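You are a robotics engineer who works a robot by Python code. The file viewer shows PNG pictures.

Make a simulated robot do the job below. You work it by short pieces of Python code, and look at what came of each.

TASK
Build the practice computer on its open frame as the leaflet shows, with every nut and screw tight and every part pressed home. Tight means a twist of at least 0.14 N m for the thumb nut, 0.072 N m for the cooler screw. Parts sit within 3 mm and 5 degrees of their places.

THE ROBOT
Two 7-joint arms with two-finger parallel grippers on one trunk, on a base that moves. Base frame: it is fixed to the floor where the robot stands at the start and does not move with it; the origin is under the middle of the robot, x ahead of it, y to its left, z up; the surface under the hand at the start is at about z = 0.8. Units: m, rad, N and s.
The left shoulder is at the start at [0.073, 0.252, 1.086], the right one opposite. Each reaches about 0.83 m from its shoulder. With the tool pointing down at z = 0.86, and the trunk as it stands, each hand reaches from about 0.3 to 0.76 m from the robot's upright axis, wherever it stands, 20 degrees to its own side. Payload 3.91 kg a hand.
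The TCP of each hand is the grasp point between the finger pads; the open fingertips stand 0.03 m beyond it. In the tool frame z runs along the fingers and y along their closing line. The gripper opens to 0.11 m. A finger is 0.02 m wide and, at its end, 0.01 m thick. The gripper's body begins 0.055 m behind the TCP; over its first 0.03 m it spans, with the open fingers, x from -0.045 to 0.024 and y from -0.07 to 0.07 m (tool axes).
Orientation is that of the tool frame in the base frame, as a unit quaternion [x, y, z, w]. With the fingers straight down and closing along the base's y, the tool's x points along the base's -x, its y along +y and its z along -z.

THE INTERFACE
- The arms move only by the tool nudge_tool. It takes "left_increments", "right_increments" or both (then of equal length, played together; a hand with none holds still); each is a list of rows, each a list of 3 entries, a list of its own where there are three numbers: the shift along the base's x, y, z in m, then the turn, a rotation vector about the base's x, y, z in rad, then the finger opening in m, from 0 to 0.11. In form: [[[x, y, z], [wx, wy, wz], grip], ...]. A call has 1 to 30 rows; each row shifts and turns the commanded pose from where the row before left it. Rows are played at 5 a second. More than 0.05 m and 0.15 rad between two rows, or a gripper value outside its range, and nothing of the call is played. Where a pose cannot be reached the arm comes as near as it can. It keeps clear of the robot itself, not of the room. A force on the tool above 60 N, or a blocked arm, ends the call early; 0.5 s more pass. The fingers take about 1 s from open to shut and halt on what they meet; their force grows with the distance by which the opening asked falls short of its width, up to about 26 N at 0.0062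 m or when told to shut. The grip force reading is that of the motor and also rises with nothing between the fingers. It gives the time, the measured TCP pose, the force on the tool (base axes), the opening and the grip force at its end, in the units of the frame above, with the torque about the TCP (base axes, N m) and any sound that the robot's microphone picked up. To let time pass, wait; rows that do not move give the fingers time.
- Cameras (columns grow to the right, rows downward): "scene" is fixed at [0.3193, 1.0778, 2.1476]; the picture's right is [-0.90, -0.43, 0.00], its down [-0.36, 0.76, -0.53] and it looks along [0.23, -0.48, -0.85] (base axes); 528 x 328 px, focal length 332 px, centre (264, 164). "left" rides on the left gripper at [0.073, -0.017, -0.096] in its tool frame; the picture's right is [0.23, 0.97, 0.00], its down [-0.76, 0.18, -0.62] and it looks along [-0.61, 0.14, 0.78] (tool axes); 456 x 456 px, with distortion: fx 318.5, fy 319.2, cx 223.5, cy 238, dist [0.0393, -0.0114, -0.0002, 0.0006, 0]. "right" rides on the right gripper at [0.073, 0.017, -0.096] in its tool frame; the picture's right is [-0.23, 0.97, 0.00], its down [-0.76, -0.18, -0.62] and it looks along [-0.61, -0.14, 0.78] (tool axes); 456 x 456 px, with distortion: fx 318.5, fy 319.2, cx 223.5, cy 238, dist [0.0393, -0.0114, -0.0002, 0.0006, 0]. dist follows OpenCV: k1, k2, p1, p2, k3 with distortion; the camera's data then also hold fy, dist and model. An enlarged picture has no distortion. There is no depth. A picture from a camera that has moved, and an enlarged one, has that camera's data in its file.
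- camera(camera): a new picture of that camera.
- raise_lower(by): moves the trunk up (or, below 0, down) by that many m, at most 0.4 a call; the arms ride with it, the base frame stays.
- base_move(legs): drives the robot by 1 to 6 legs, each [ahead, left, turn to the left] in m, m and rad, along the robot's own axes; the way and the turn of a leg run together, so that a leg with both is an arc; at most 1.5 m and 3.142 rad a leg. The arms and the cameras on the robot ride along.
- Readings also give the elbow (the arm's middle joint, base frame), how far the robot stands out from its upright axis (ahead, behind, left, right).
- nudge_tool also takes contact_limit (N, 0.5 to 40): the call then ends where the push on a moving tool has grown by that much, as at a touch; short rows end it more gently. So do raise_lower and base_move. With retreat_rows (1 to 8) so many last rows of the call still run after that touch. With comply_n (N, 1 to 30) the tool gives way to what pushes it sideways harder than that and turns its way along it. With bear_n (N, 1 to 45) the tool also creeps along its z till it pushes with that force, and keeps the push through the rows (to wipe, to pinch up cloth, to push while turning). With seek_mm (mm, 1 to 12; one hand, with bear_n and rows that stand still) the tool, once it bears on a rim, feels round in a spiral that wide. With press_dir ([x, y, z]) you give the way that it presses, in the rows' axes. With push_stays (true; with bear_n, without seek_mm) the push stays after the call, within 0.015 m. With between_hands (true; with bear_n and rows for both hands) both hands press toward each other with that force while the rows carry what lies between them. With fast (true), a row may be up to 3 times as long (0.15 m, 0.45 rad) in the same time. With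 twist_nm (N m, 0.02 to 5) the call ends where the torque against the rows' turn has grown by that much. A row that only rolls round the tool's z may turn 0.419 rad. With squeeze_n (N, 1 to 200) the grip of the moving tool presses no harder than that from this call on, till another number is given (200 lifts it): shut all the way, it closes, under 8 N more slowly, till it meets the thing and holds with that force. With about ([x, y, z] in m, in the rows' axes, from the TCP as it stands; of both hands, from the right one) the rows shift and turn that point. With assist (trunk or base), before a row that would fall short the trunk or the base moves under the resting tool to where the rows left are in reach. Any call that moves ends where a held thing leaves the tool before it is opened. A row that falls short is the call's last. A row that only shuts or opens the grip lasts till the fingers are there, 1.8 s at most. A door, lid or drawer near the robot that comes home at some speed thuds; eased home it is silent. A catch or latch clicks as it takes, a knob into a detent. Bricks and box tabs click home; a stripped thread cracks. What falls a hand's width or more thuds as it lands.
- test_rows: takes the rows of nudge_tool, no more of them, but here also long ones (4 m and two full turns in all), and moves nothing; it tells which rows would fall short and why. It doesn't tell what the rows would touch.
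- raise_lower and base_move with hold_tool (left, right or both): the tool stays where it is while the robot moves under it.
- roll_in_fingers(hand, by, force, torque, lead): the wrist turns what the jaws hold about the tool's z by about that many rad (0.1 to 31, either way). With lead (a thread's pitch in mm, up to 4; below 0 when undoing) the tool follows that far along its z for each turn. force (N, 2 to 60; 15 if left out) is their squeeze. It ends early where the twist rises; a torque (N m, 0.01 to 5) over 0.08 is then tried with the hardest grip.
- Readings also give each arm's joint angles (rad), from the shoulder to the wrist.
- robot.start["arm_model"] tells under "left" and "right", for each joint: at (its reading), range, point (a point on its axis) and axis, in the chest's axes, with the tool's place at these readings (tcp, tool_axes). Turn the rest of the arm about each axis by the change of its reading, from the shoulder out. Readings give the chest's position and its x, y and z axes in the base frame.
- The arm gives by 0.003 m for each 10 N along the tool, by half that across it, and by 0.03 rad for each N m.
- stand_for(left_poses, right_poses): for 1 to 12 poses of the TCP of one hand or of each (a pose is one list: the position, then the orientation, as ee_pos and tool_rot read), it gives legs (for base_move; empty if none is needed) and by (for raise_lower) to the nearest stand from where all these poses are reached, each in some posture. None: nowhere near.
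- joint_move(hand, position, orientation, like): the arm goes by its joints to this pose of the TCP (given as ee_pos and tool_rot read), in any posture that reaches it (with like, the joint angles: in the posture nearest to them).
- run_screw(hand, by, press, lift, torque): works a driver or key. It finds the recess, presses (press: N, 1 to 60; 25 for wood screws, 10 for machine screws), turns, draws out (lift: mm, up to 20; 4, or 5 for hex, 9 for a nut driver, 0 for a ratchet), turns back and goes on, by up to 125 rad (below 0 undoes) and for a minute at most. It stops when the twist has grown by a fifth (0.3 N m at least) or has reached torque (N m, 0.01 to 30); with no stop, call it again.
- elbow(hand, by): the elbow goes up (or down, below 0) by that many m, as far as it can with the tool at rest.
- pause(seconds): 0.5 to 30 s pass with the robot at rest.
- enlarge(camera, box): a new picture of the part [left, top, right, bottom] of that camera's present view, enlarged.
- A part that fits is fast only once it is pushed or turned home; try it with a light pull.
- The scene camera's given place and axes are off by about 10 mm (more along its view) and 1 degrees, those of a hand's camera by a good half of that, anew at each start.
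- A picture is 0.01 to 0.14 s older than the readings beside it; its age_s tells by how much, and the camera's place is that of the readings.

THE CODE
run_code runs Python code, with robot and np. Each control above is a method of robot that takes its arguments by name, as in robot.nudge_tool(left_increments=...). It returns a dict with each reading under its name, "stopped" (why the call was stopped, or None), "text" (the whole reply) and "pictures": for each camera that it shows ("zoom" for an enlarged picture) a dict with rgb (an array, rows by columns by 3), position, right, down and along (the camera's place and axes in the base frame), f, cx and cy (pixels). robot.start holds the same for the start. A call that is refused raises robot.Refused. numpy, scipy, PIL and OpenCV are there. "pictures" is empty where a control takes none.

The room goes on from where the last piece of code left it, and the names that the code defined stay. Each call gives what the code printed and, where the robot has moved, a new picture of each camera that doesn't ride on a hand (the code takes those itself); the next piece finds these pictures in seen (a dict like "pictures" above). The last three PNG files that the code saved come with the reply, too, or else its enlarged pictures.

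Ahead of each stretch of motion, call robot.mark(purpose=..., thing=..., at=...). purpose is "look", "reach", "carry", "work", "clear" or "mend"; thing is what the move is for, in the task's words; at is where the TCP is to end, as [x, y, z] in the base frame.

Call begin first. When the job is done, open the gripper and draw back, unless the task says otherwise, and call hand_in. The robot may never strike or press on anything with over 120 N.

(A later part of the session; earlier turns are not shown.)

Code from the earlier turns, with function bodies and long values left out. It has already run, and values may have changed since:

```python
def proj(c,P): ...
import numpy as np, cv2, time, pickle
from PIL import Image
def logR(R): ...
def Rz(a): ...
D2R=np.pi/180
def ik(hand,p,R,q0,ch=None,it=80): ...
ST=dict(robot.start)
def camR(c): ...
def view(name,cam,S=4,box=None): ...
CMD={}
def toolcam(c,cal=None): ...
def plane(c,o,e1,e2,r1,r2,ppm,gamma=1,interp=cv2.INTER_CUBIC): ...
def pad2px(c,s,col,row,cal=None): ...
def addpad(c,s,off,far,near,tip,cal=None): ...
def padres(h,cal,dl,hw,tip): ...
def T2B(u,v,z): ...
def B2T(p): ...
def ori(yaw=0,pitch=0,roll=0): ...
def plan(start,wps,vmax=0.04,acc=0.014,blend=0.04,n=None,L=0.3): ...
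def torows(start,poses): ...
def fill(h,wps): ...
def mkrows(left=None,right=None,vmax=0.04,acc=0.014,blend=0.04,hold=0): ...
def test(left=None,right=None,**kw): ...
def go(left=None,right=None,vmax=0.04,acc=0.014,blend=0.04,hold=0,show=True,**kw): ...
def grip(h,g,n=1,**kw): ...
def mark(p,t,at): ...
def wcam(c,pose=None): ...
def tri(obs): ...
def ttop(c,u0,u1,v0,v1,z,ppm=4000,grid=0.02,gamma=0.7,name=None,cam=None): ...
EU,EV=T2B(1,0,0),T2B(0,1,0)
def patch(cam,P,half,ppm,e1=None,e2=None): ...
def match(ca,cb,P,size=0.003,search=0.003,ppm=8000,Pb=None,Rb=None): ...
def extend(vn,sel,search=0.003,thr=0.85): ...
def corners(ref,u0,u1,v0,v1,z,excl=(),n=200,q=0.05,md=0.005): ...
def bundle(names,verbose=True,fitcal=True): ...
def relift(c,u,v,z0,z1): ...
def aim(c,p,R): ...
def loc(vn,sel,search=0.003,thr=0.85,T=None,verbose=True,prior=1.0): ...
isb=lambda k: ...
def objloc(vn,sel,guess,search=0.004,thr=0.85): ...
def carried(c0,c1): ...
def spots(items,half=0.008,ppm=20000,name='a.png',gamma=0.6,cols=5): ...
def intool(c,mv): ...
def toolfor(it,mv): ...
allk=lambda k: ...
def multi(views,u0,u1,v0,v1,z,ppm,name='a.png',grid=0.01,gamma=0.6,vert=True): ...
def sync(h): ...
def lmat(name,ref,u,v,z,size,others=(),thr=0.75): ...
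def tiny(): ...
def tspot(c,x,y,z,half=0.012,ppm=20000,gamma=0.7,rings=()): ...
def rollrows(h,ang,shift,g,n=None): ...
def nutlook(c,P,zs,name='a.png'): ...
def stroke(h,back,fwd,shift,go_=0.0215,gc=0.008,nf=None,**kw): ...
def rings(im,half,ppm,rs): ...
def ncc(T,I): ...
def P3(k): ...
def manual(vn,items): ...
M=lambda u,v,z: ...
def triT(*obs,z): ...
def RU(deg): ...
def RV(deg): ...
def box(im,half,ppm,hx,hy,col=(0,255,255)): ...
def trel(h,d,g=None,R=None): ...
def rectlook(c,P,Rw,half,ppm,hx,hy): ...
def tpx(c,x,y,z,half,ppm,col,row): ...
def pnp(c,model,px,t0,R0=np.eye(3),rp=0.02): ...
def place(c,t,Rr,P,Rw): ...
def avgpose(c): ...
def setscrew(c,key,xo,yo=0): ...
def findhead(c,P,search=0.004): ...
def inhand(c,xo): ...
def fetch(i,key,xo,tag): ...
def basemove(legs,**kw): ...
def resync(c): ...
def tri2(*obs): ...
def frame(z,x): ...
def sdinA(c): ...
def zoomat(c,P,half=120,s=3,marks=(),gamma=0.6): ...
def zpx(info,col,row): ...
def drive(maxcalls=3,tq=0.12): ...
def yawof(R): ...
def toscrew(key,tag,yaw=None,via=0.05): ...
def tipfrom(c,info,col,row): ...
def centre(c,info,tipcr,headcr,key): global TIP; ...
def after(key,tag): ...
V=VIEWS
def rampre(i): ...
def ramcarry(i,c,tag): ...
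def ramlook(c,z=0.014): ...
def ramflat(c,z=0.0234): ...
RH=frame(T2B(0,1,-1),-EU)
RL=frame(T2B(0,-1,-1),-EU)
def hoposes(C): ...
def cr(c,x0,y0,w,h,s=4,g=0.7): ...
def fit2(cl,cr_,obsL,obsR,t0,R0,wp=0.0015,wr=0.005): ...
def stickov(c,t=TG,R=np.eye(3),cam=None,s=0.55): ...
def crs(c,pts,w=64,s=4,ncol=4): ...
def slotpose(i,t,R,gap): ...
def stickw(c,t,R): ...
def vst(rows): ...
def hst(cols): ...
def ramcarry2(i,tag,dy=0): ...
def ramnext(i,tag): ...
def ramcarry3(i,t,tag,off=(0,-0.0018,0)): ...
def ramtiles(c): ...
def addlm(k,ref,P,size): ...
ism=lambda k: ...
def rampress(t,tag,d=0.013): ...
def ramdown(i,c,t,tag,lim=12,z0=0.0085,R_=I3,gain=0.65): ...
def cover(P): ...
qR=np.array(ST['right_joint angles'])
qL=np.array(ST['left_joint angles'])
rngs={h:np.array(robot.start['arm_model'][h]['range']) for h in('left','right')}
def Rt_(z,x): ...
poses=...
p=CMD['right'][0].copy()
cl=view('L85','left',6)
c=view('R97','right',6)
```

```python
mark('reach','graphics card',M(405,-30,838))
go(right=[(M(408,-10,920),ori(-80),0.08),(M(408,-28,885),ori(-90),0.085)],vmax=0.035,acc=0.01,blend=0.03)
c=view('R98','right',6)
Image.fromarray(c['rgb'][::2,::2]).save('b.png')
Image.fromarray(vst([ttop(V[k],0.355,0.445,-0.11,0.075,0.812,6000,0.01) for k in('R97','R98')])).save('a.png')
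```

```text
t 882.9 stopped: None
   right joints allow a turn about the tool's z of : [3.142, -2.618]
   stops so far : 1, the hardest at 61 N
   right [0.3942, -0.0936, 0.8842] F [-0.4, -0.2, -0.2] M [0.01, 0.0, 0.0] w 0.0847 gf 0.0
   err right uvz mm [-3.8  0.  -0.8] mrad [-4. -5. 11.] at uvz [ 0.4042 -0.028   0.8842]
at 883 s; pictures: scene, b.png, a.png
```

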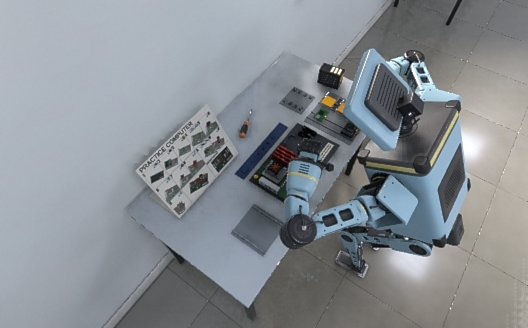

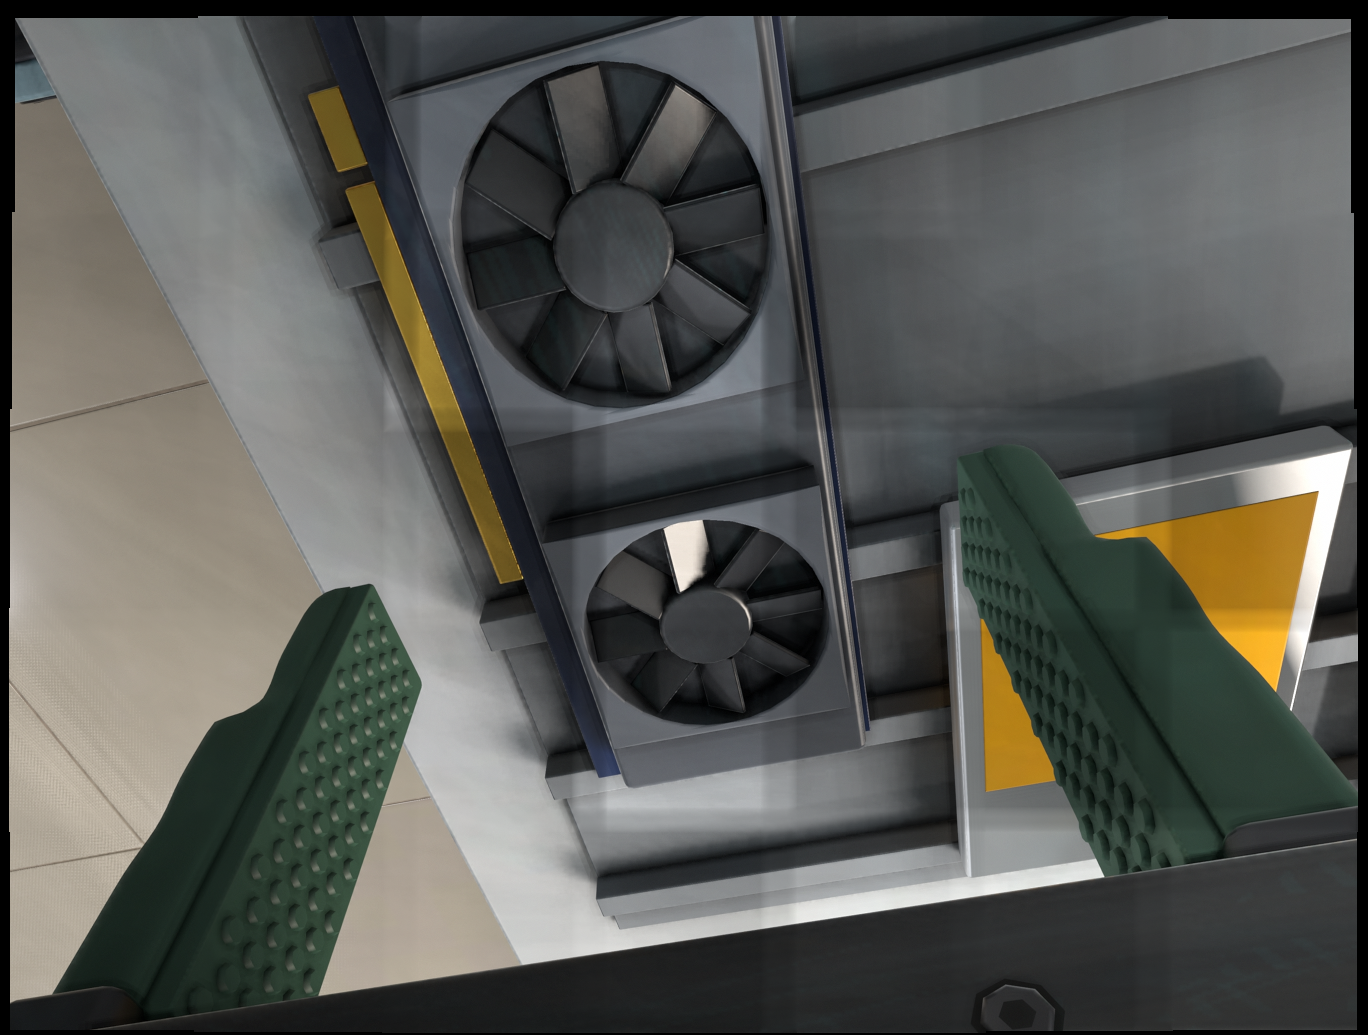

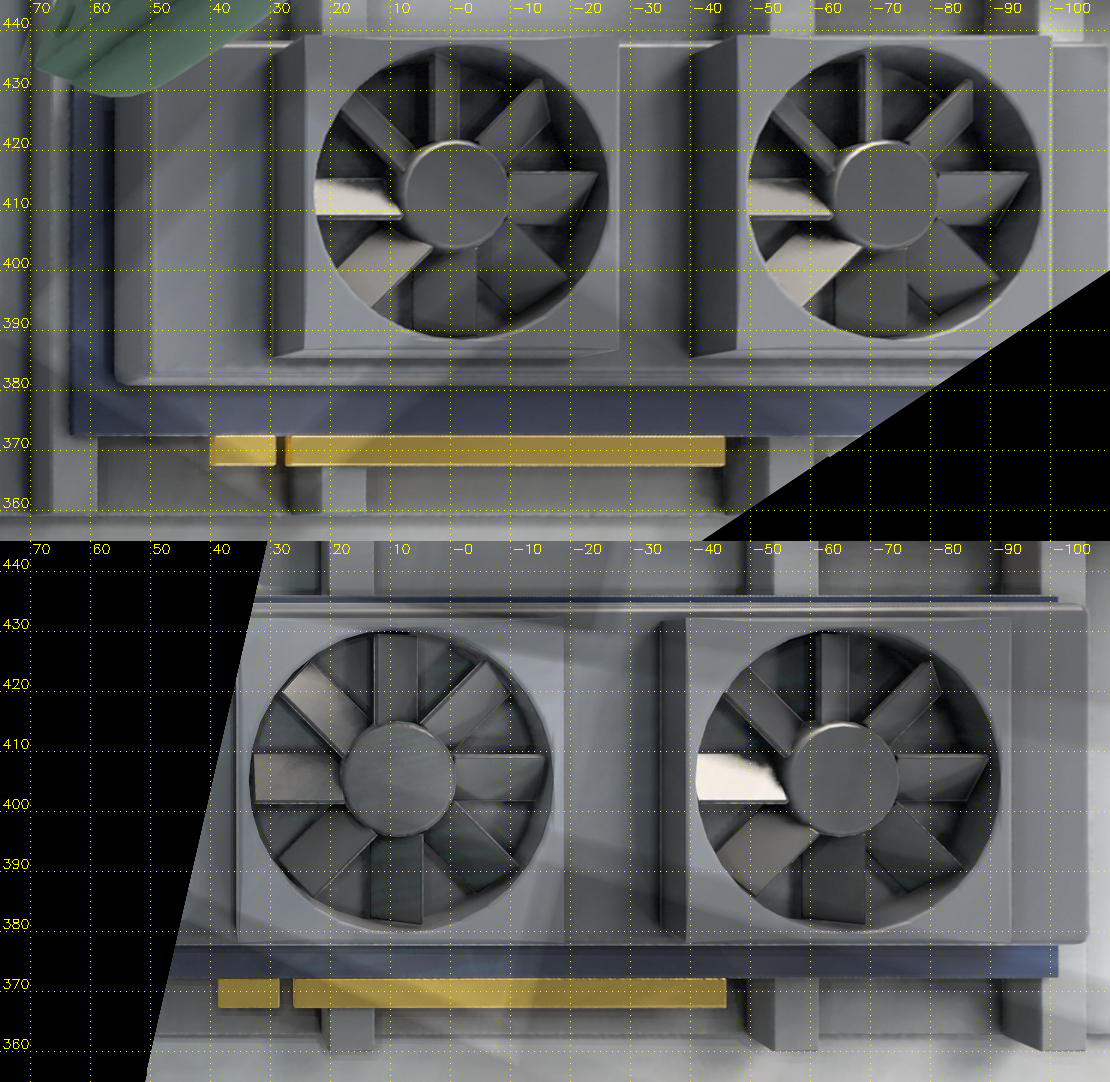

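```python
a_,b_=V['R97'],V['R98']
for nm,p1_,p2_ in [('hubL',(412.6,-1.0),(405.4,8.7)),('hubR',(412.6,-72.4),(405.4,-65.6)),('fanR top corner',(386.7,-47.6),(378.3,-39.4)),('fanR base corner',(385.3,-40.2),(380.3,-35.1)),('fanR top c2',(439.2,-47.7),(432.2,-39.3)),('fanR base c2',(435.7,-40.1),(431.8,-35.1)),('tab',(367.5,-45.7),(367.4,-45.9)),('tab l',(367.6,39.3),(367.4,38.7))]:
    print(nm,end=' ');triT((a_,*p1_),(b_,*p2_),z=812)
Image.fromarray(vst([ttop(V[k],0.365,0.445,-0.11,0.075,0.8225,6000,0.01) for k in('R97','R98')])).save('a.png')
```

```text
hubL [407.33  12.7  830.26] [np.float64(0.16), np.float64(0.16)]
hubR [407.35 -53.32 830.2 ] [np.float64(0.23), np.float64(0.23)]
fanR top corner [383.37 -29.73 830.87] [np.float64(0.16), np.float64(0.16)]
fanR base corner [383.31 -29.4  823.78] [np.float64(0.08), np.float64(0.08)]
fanR top c2 [431.2  -29.17 831.64] [np.float64(0.32), np.float64(0.32)]
fanR base c2 [431.18 -29.45 823.63] [np.float64(0.12), np.float64(0.12)]
tab [367.45 -45.84 811.96] [np.float64(0.09), np.float64(0.09)]
tab l [367.46  38.83 811.52] [np.float64(0.25), np.float64(0.25)]
at 883 s; pictures: a.png
```

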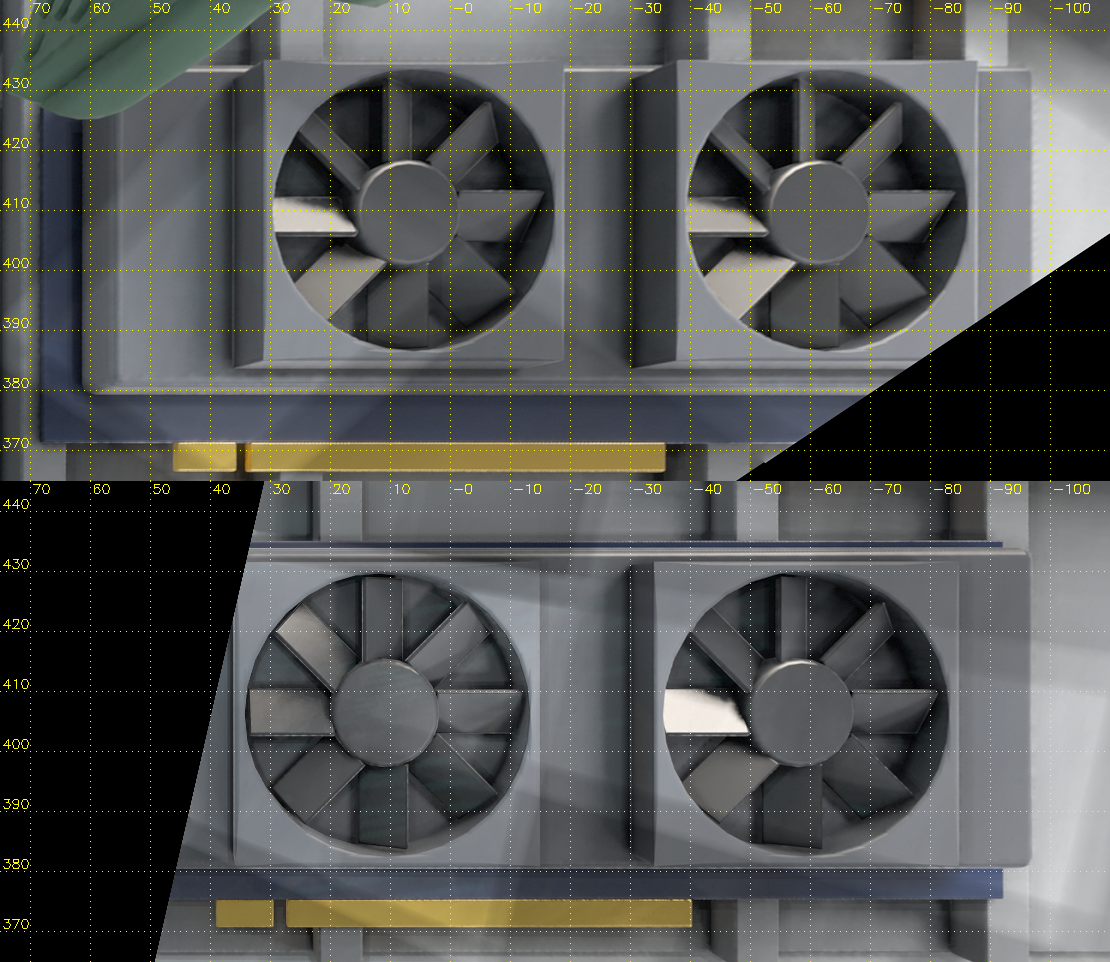

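```python
c['pose']=avgpose(c)
p,R=aim(c,M(407.4,-33,843.2),ori(-90))
go(right=[(p+[0,0,0.012],R,0.066)],vmax=0.015,acc=0.006,show=False)
go(right=[(p,R,0.064)],vmax=0.004,acc=0.002,contact_limit=5)
c=view('R99','right',6)
Image.fromarray(vst([ttop(c,0.36,0.445,-0.11,0.045,z,6000,0.01) for z in(0.8119,0.8312)])).save('a.png')
print(B2T(avgpose(c)[0])*1e3)
```

```text
t 885.6 stopped: None
   right joints allow a turn about the tool's z of : [3.316, -2.618]
   stops so far : 1, the hardest at 61 N
   right [0.3977, -0.0985, 0.8445] F [0.7, 0.4, -0.3] M [0.01, 0.0, -0.03] w 0.0648 gf 0.0
   err right uvz mm [-1.7  0.5 -0.7] mrad [-2. -5.  6.] at uvz [ 0.4084 -0.0322  0.8445]
[408.009  -33.07   843.6365]
at 886 s; pictures: scene, a.png
```

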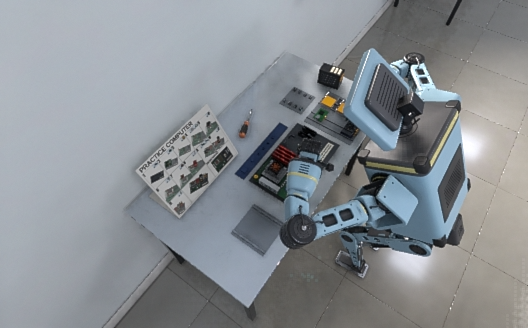

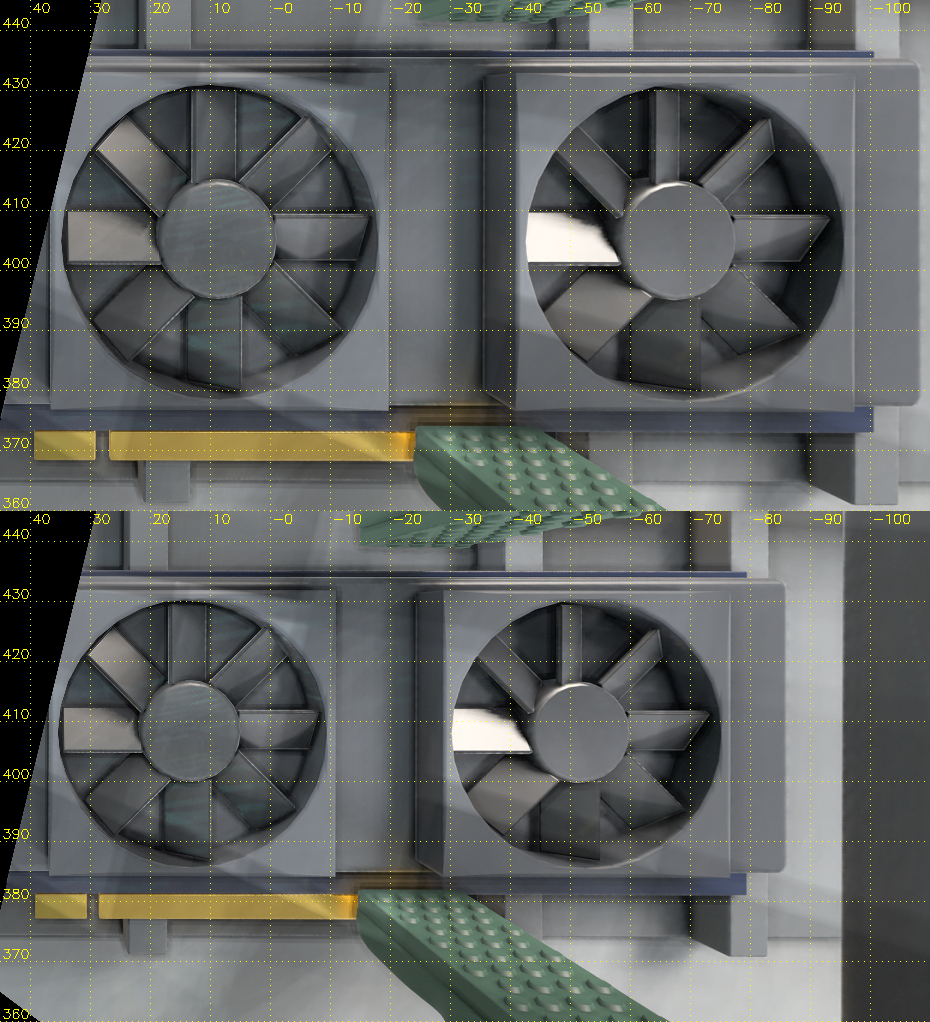

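```python
go(right=[trel('right',(0,0,0.6),0.058)],vmax=0.002,show=False)
grip('right',0.04,squeeze_n=200)
p=CMD['right'][0]
mark('carry','graphics card',M(510,230,922))
go(right=[(p+[0,0,0.02],None)],vmax=0.005,acc=0.002,hold=2)
c=view('R100','right',6)
def gflat(c,z,name=None):
    im=plane(toolcam(c),[0.08,0.035,z],[-1,0,0],[0,-1,0],(0,0.16),(0,0.085),6000,0.7).copy()
    for x in range(-70,80,10):
        col=int(round((80-x)*6));im[::6,col]=(255,255,0);cv2.putText(im,str(x),(col+2,12),0,0.4,(255,255,0),1)
    for y in range(-40,35,10):
        r=int(round((35-y)*6));im[r,::6]=(255,255,0);cv2.putText(im,str(y),(2,r-2),0,0.4,(255,255,0),1)
    return im
Image.fromarray(vst([gflat(V['R99'],0.0315),gflat(c,0.031)])).save('a.png')
```

```text
t 886.8 stopped: None
   left_mean force : [-0.22, 0.0, -0.15]
   right_mean force : [0.0, -0.45, 0.11]
   right joints allow a turn about the tool's z of : [3.316, -2.618]
   stops so far : 1, the hardest at 61 N
   right [0.3969, -0.0994, 0.8445] F [-1.3, 0.1, -0.1] M [-0.01, 0.03, 0.0] w 0.0535 gf 26.5
t 888.7 stopped: None
   left_mean force : [0.25, 0.08, -0.02]
   right_mean force : [-0.33, -0.23, -2.42]
   right joints allow a turn about the tool's z of : [3.142, -2.618]
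   stops so far : 1, the hardest at 61 N
   right [0.3962, -0.098, 0.8637] F [-0.5, -0.4, -1.6] M [-0.03, 0.01, 0.0] w 0.0537 gf 25.9
   err right uvz mm [-3.3  0.7 -0.9] mrad [-2. -5.  6.] at uvz [ 0.4069 -0.032   0.8637]
at 889 s; pictures: scene, a.png
```

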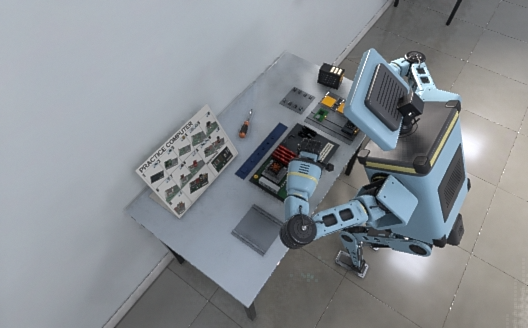

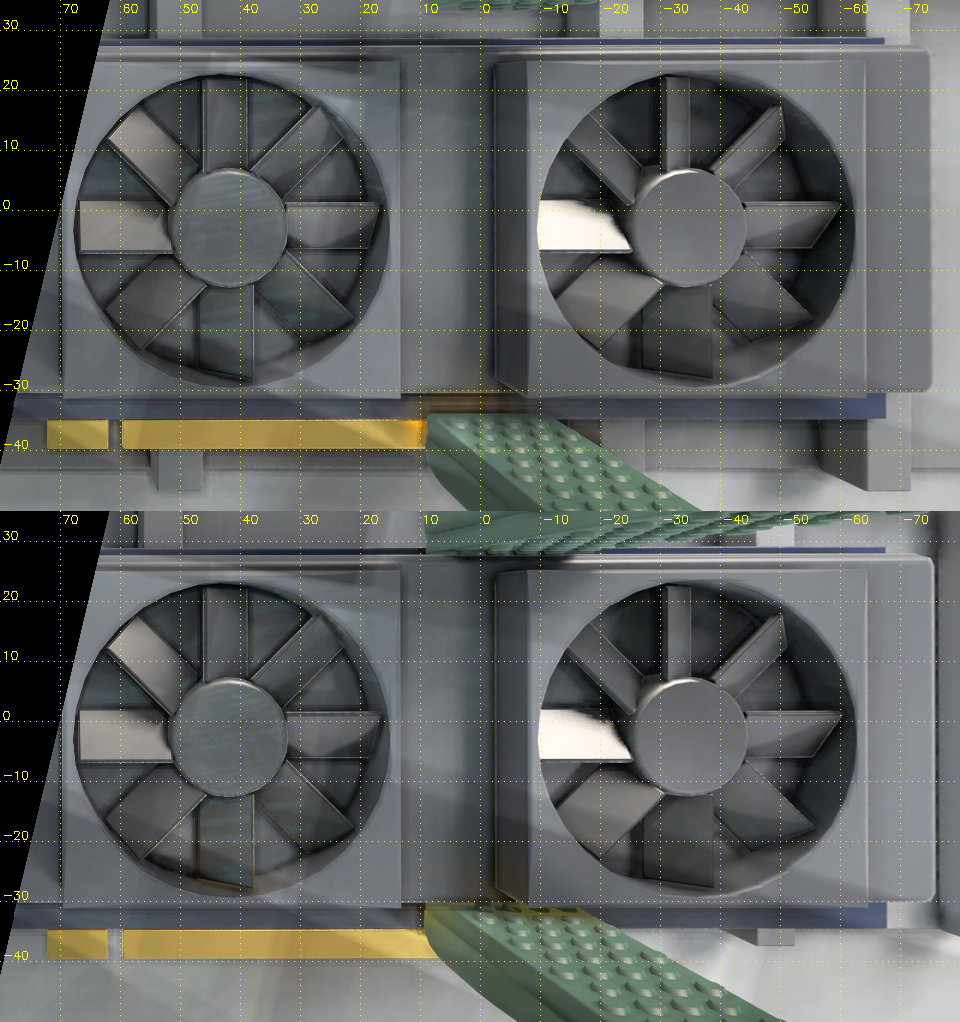

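```python
gR=np.array([0.0298,-0.0395,0.0318])   # card origin (tab edge centre) in the right tool; same axes
RLc=np.stack([[1,0,0],[0,0,1],[0,-1,0]],1).astype(float)  # left tool axes in card frame
gLc=np.array([0.0045,0.0765,-0.00965])
def hop(C,psi,tilt=45,gR=gR,gLc=gLc,cen=np.array([-0.016,0.036,-0.008])):
    t=tilt*D2R
    Rc=Rz(psi*D2R)@frame(T2B(0,np.sin(t),-np.cos(t)),-EU)
    O=C-Rc@cen
    return O-Rc@gR,Rc,O+Rc@gLc,Rc@RLc
for psi in(0,-25,-40):
    pr,Rr1,pl,Rl1=hop(M(490,250,900),psi)
    print(psi,B2T(pr)*1e3,B2T(pl)*1e3)
    test(right=[(CMD['right'][0]+[0,0,0.04],None,None),(pr,Rr1,None),(pr,Rr1,None)],left=[(pl-Rl1[:,2]*0.06,Rl1,0.04),(pl,Rl1,0.04)])
    print(ik('right',pr,Rr1,np.array(ST['right_joint angles']))[0].round(2),ik('left',pl,Rl1,np.array(ST['left_joint angles']))[0].round(2))
tiny()
```

```text
0 [503.8    235.6457 919.304 ] [469.5    277.4711 929.8046]
17 rows: every row is in reach
[ 1.85  0.55 -1.34  1.94 -1.57  0.97 -1.83] [ 2.14  0.87 -1.66  2.16  1.83 -0.76  1.16]
-25 [496.4407 231.1585 919.304 ] [483.0305 283.5609 929.8046]
14 rows: every row is in reach
[ 1.88  0.57 -1.41  2.16 -2.07  1.   -1.06] [ 2.09  0.76 -1.59  1.89  2.21 -1.08  0.51]
-40 [491.3447 230.1335 919.304 ] [491.9542 284.2212 929.8046]
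13 rows: every row is in reach
[ 1.91  0.52 -1.46  2.24 -2.31  1.17 -0.65] [ 2.09  0.65 -1.58  1.71  2.3  -1.3   0.25]
at 889 s; pictures: scene, t.png
```

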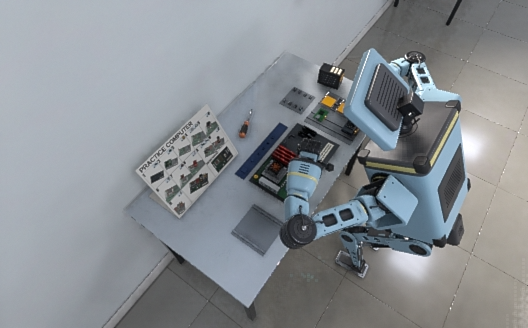

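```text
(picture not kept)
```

```python
pr,Rr1,pl,Rl1=hop(M(480,260,900),-25)
mark('carry','graphics card',pr)
p=CMD['right'][0]
go(right=[(p+T2B(0.005,0.02,0.04),None),(pr,Rr1)],left=[(pl-Rl1[:,2]*0.036+T2B(-0.01,0.05,0.03),Rl1,0.042),(pl-Rl1[:,2]*0.036,Rl1,0.042)],vmax=0.024,acc=0.005,blend=0.03)
c=view('R101','right',4);cl=view('L86','left',4)
Image.fromarray(vst([gflat(V['R100'],0.031),gflat(c,0.031)])).save('a.png')
Image.fromarray((255*(cl['rgb']/255.)**0.7).astype(np.uint8)[:1200,400:1700]).save('b.png')
```

```text
t 894.0 stopped: None
   left joints allow a turn about the tool's z of : [3.665, -2.967]
   right joints allow a turn about the tool's z of : [4.887, -3.316]
   stops so far : 1, the hardest at 61 N
   left [0.5283, 0.2322, 0.956] F [-0.4, 0.5, -0.8] M [0.02, 0.02, 0.03] w 0.042 gf 0.0
   right [0.5162, 0.1592, 0.9174] F [-0.3, 0.1, -1.9] M [-0.02, -0.01, 0.02] w 0.0537 gf 25.8
   err left uvz mm [-0.5 -1.3  0.7] mrad [-2. 11.  0.] at uvz [0.4833 0.3154 0.956 ]
   err right uvz mm [-3.2  0.2 -1.9] mrad [ -2. -10.  -2.] at uvz [0.4833 0.2414 0.9174]
at 894 s; pictures: scene, a.png, b.png
```

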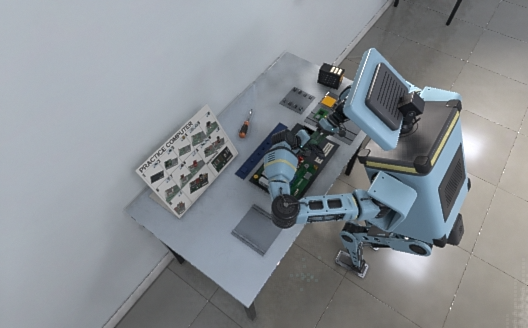

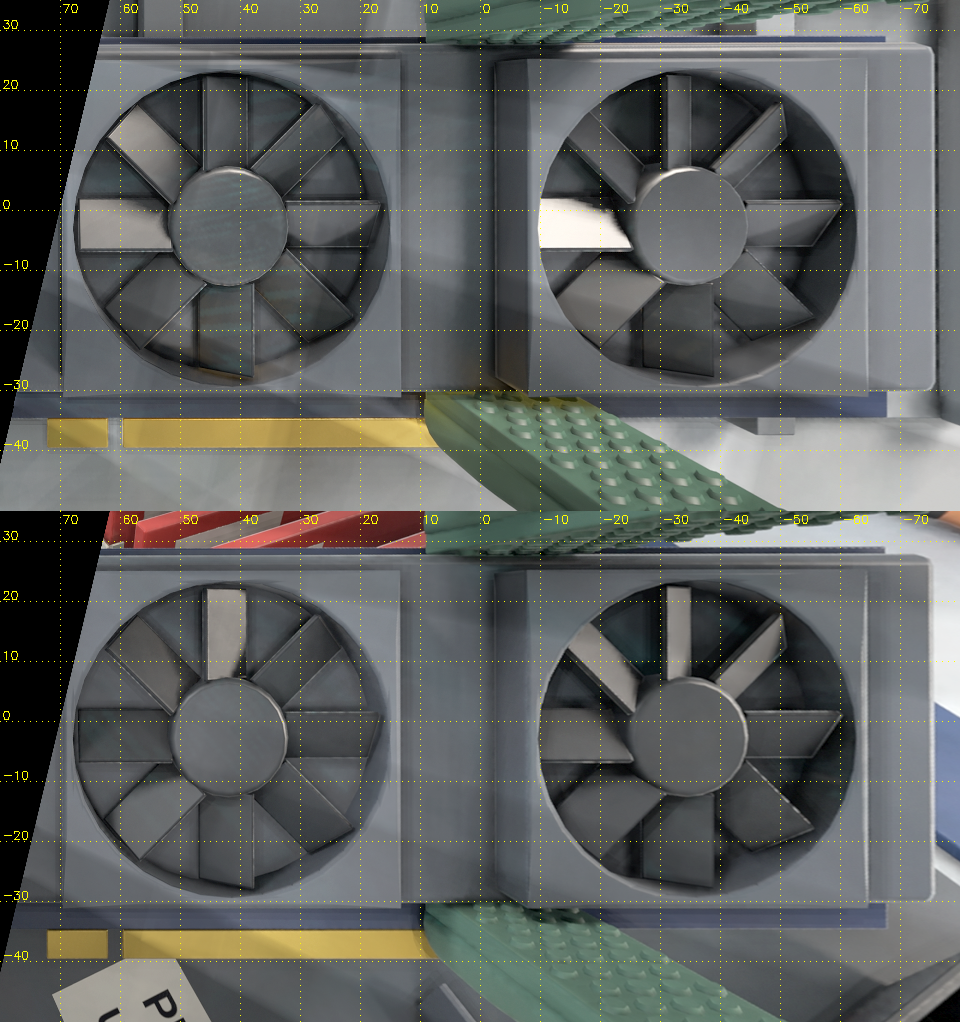

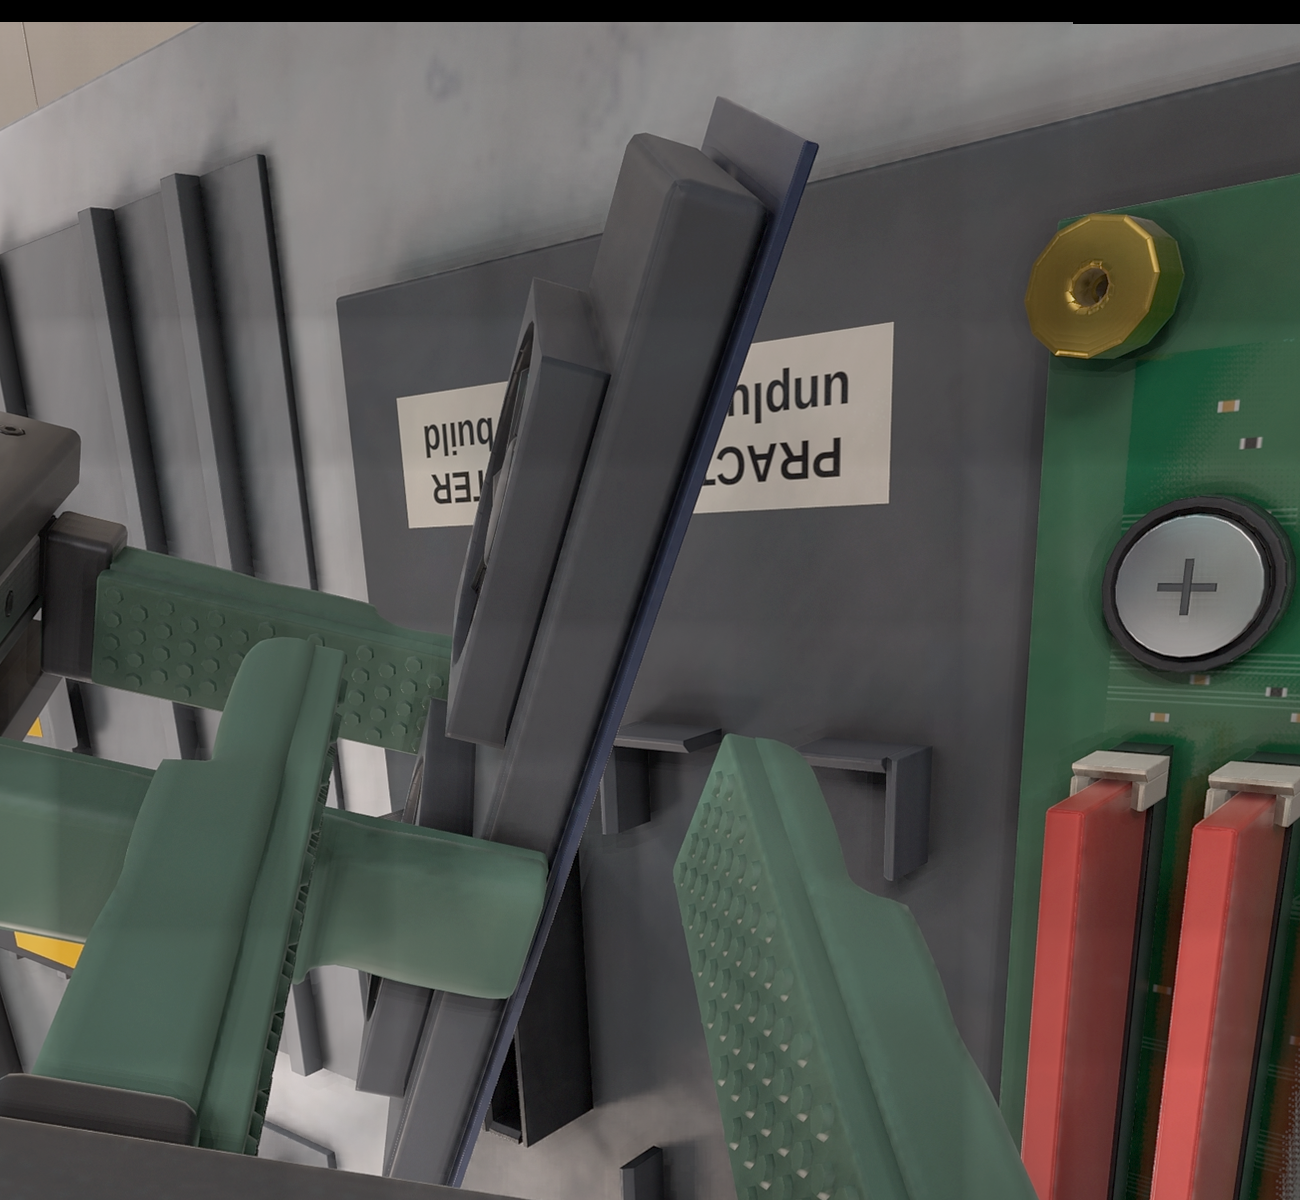

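```python
pts=[(1213,143),(1117,98),(940,358),(1009,376),(933,280),(847,738),(903,748),(757,1090)]
Image.fromarray(crs(cl,pts,w=48,s=6)).save('a.png')
```

```text
at 894 s; pictures: a.png
```

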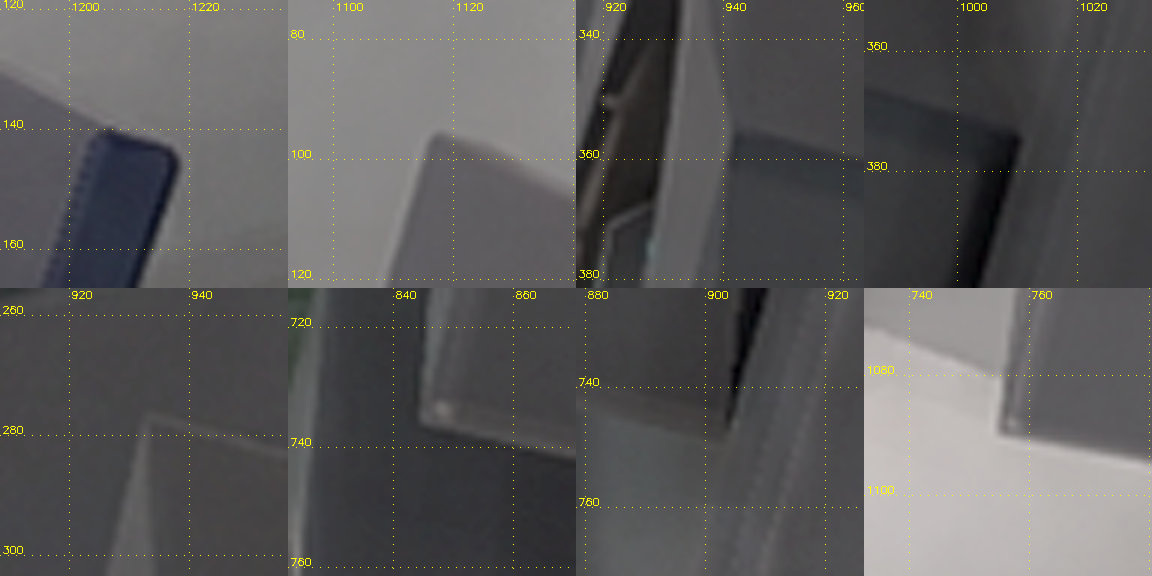

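```python
def synth(c,pts,t,R=np.eye(3)): return [(p,tuple(proj(toolcam(c),R@np.array(p)/1e3+t))) for p in pts]
oL=[((66.2,68.5,-0.8),(1204.5,139)),((66.2,68.5,0.8),(1219.5,143)),((66.2,4.9,-0.8),(1116,95)),((40.2,63.9,-20.1),(941,355)),((40.2,63.9,-12.6),(1010.5,374)),((40.2,15.9,-20.1),(932.5,277)),((-7.8,63.9,-20.1),(844.5,736.5)),((-7.8,63.9,-12.6),(903,749)),((-73.8,63.9,-20.1),(755,1089.5))]
gR=np.array([0.0298,-0.0396,0.0319])
oR=synth(c,[(42.4,0,-0.8),(-97.8,4.9,-0.8),(-97.8,68.5,-0.8),(-7.8,63.9,-20.1)],gR)
tgt=-RLc.T@gLc
tg,Rg=fit2(cl,c,oL,oR,tgt+[0,0,0.036],RLc.T)
print('rel rot',logR(Rg@RLc)*1e3,'target',tgt*1e3)
GW=[]
def boxl(x0,x1,y0,y1,z0,z1):
    L=[]
    for a in(y0,y1):
        for b in(z0,z1): L.append(((x0,a,b),(x1,a,b)))
    for a in(x0,x1):
        for b in(z0,z1): L.append(((a,y0,b),(a,y1,b)))
        for b in(y0,y1): L.append(((a,b,z0),(a,b,z1)))
    return L
GW=boxl(-97.8,66.2,4.9,68.5,-0.8,0.8)+boxl(-7.8,40.2,15.9,63.9,-20.1,-12.6)+boxl(-73.8,-25.8,15.9,63.9,-20.1,-12.6)+boxl(-42.4,42.4,0,4.9,-0.8,0.8)
def wire(c,W,t,R,cam=None,g=0.65,im=None,col=(0,255,255)):
    if im is None: im=(255*(c['rgb']/255.)**g).astype(np.uint8).copy()
    tc=cam or toolcam(c)
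    for a,b in W:
        q=proj(tc,np.array([a,b])/1e3@R.T+t)
        if np.abs(q).max()<1e5: cv2.line(im,tuple(np.round(q[0]*16).astype(int)),tuple(np.round(q[1]*16).astype(int)),col,1,cv2.LINE_AA,4)
    return im
Image.fromarray(wire(cl,GW,tg,Rg)[50:1250,700:1300]).save('a.png')
```

```text
res [ 0.6 -0.   0.9  0.7  0.1  0.   1.   0.6 -3.2 -0.7  0.2 -0.4  1.3 -0.5 -2.2 -0.6  1.2  0.8 -0.   0.1  0.   0.1  0.  -0.1 -0.  -0.2  0.7  0.8 -0.5  0.3 -0.9
  0.3]
rel corr [ 1.1  1.2 -0.7  1.5 -4.7  1.3]
t [ -2.6   13.23 114.38] rot mrad [-1577.9   -24.7     1. ]
rel rot [ -7.1888 -15.0648  16.3179] target [-4.5   9.65 76.5 ]
at 894 s; pictures: a.png
```

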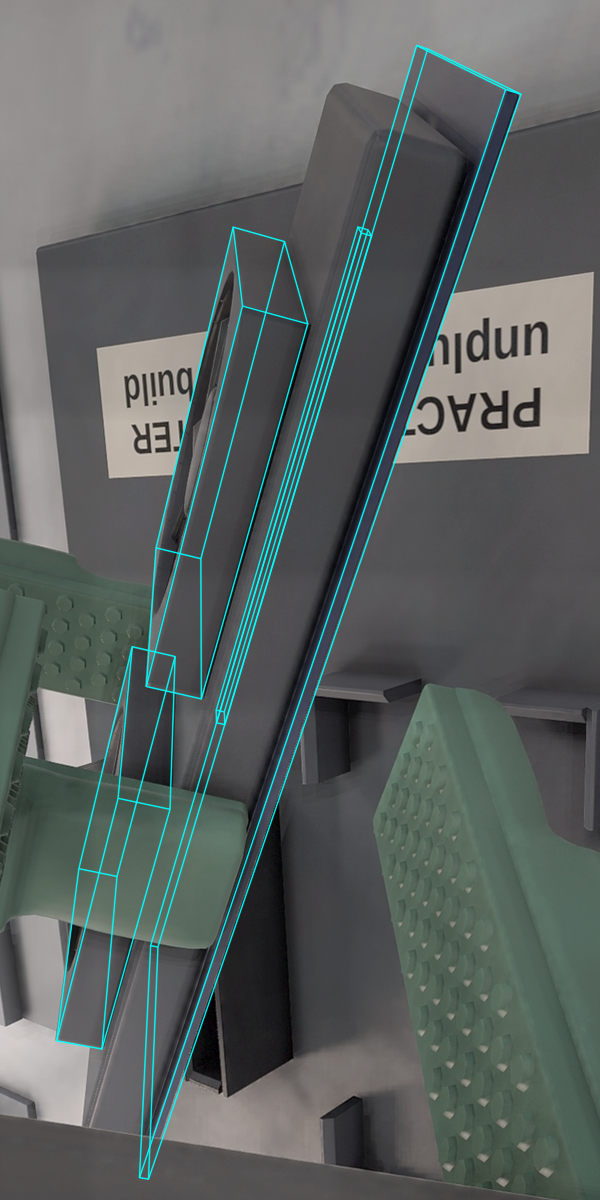

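```python
def lalign(t,R,tgt,Rt):
    p0,R0_=CMD['left'];R1=R0_@R@Rt.T;return p0+R0_@t-R1@tgt,R1
p1,R1=lalign(tg,Rg,tgt,RLc.T)
mark('reach','graphics card',p1)
go(left=[(p1-R1[:,2]*0.024,R1,0.036),(p1,R1,0.031)],vmax=0.009,acc=0.004,blend=0.008)
cl=view('L87','left',4)
Image.fromarray(wire(cl,GW,tgt,RLc.T)[20:1250,600:1400]).save('a.png');print(ST['right_wrist_force'])
```

```text
t 896.1 stopped: None
   left joints allow a turn about the tool's z of : [3.665, -2.967]
   stops so far : 1, the hardest at 61 N
   left [0.5103, 0.2144, 0.9277] F [0.1, -0.1, -0.5] M [0.03, -0.02, -0.04] w 0.0319 gf 0.0
   err left uvz mm [-2.  -0.7  1.5] mrad [-4.  7.  2.] at uvz [0.4684 0.2949 0.9277]
[0.3, 0.6, -2.8]
at 896 s; pictures: scene, a.png
```

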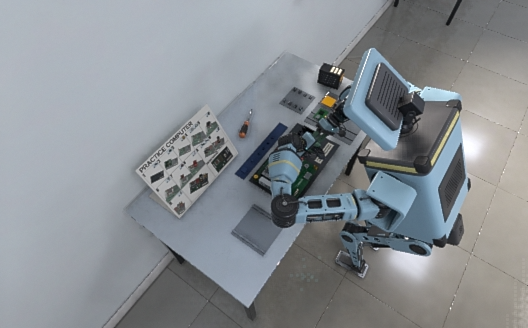

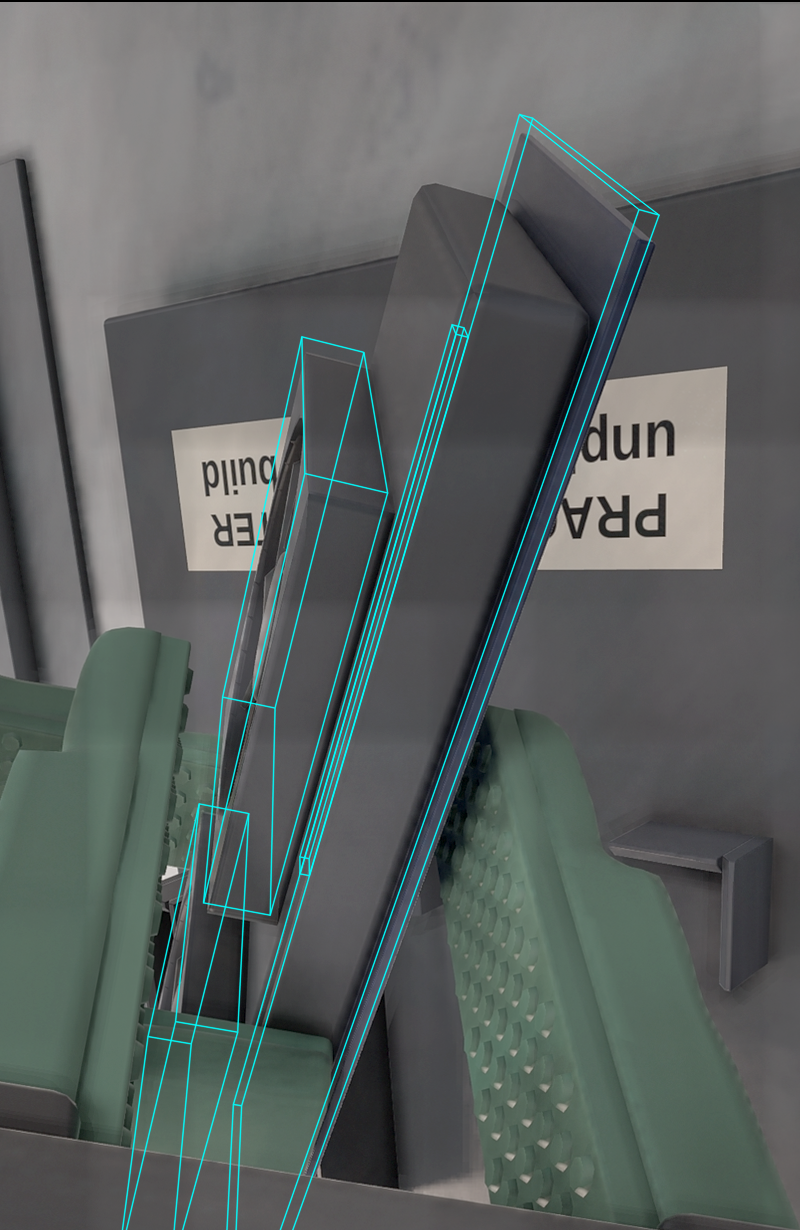

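```python
grip('left',0.0175,squeeze_n=200)
print(ST['right_wrist_force'],ST['right_moment'])
cl=view('L88','left',4)
Image.fromarray(wire(cl,GW,tgt,RLc.T)[20:1250,600:1400]).save('a.png')
```

```text
t 896.9 stopped: None
   left_mean force : [-0.15, 0.27, -0.25]
   right_mean force : [-0.23, -0.52, -1.61]
   left joints allow a turn about the tool's z of : [3.665, -2.967]
   stops so far : 1, the hardest at 61 N
   left [0.5107, 0.2148, 0.9273] F [0.3, -0.2, -1.0] M [-0.01, -0.01, -0.03] w 0.0204 gf 13.0
[0.4, 0.1, -1.6] [-0.04, 0.0, 0.01]
at 897 s; pictures: scene, a.png
```

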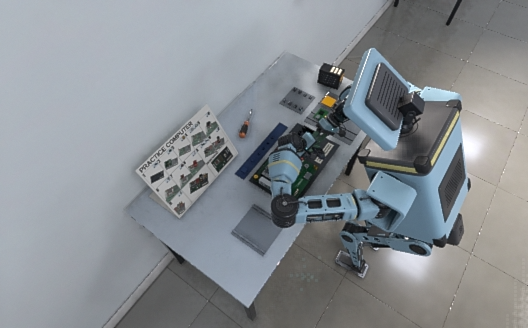

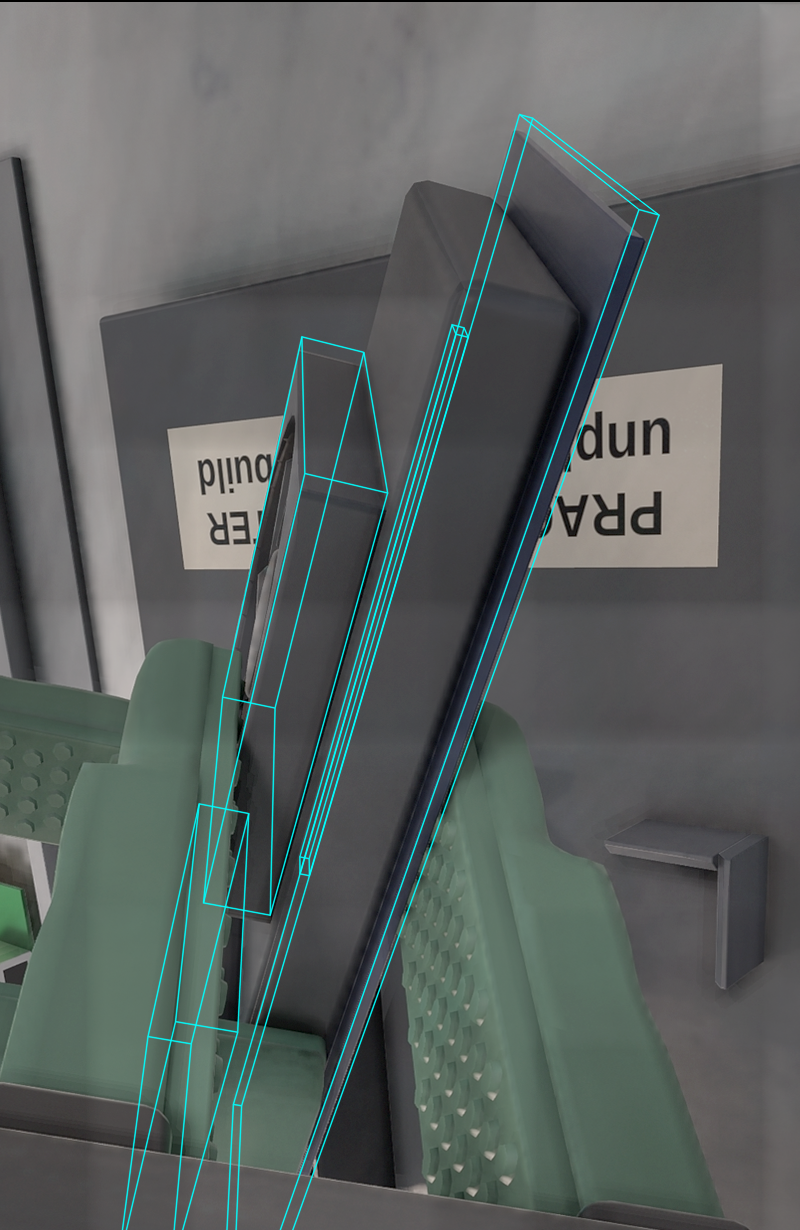

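```python
grip('left',0.012,show=False)
mark('clear','graphics card',trel('right',(0,0,-28))[0])
grip('right',0.066,show=False)
go(right=[trel('right',(0,0,-26),0.068)],vmax=0.012,acc=0.006)
cl=view('L89','left',4);c=view('R102','right',4)
Image.fromarray(wire(cl,GW,tgt,RLc.T)[20:1250,600:1400]).save('a.png')
Image.fromarray(gflat(c,0.057)).save('b.png')
Image.fromarray(crs(cl,[(1238,256),(1120,152),(902,512),(980,532),(898,370),(860,934)],w=48,s=6)).save('c.png')
```

```text
t 897.3 stopped: None
   left_mean force : [0.12, 0.53, 0.11]
   right_mean force : [-0.26, -0.41, -1.85]
   left joints allow a turn about the tool's z of : [3.665, -2.967]
   stops so far : 1, the hardest at 61 N
   left [0.5108, 0.2148, 0.9273] F [-1.0, 0.6, 0.8] M [-0.05, -0.01, -0.03] w 0.0201 gf 25.7
t 897.9 stopped: None
   left_mean force : [-0.14, 0.44, -0.04]
   right_mean force : [0.23, -0.01, -1.08]
   right joints allow a turn about the tool's z of : [4.887, -3.316]
   stops so far : 1, the hardest at 61 N
   right [0.5176, 0.1588, 0.9184] F [-0.2, -0.1, -0.3] M [-0.01, 0.0, 0.0] w 0.0655 gf 0.1
t 899.7 stopped: None
   right joints allow a turn about the tool's z of : [4.887, -3.316]
   stops so far : 1, the hardest at 61 N
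   right [0.5066, 0.1437, 0.9369] F [-1.1, -0.3, 0.4] M [-0.02, 0.01, 0.0] w 0.067 gf 0.1
   err right uvz mm [-2.3  0.  -0.8] mrad [  1. -11.   7.] at uvz [0.4763 0.2245 0.9369]
at 900 s; pictures: scene, a.png, b.png, c.png
```

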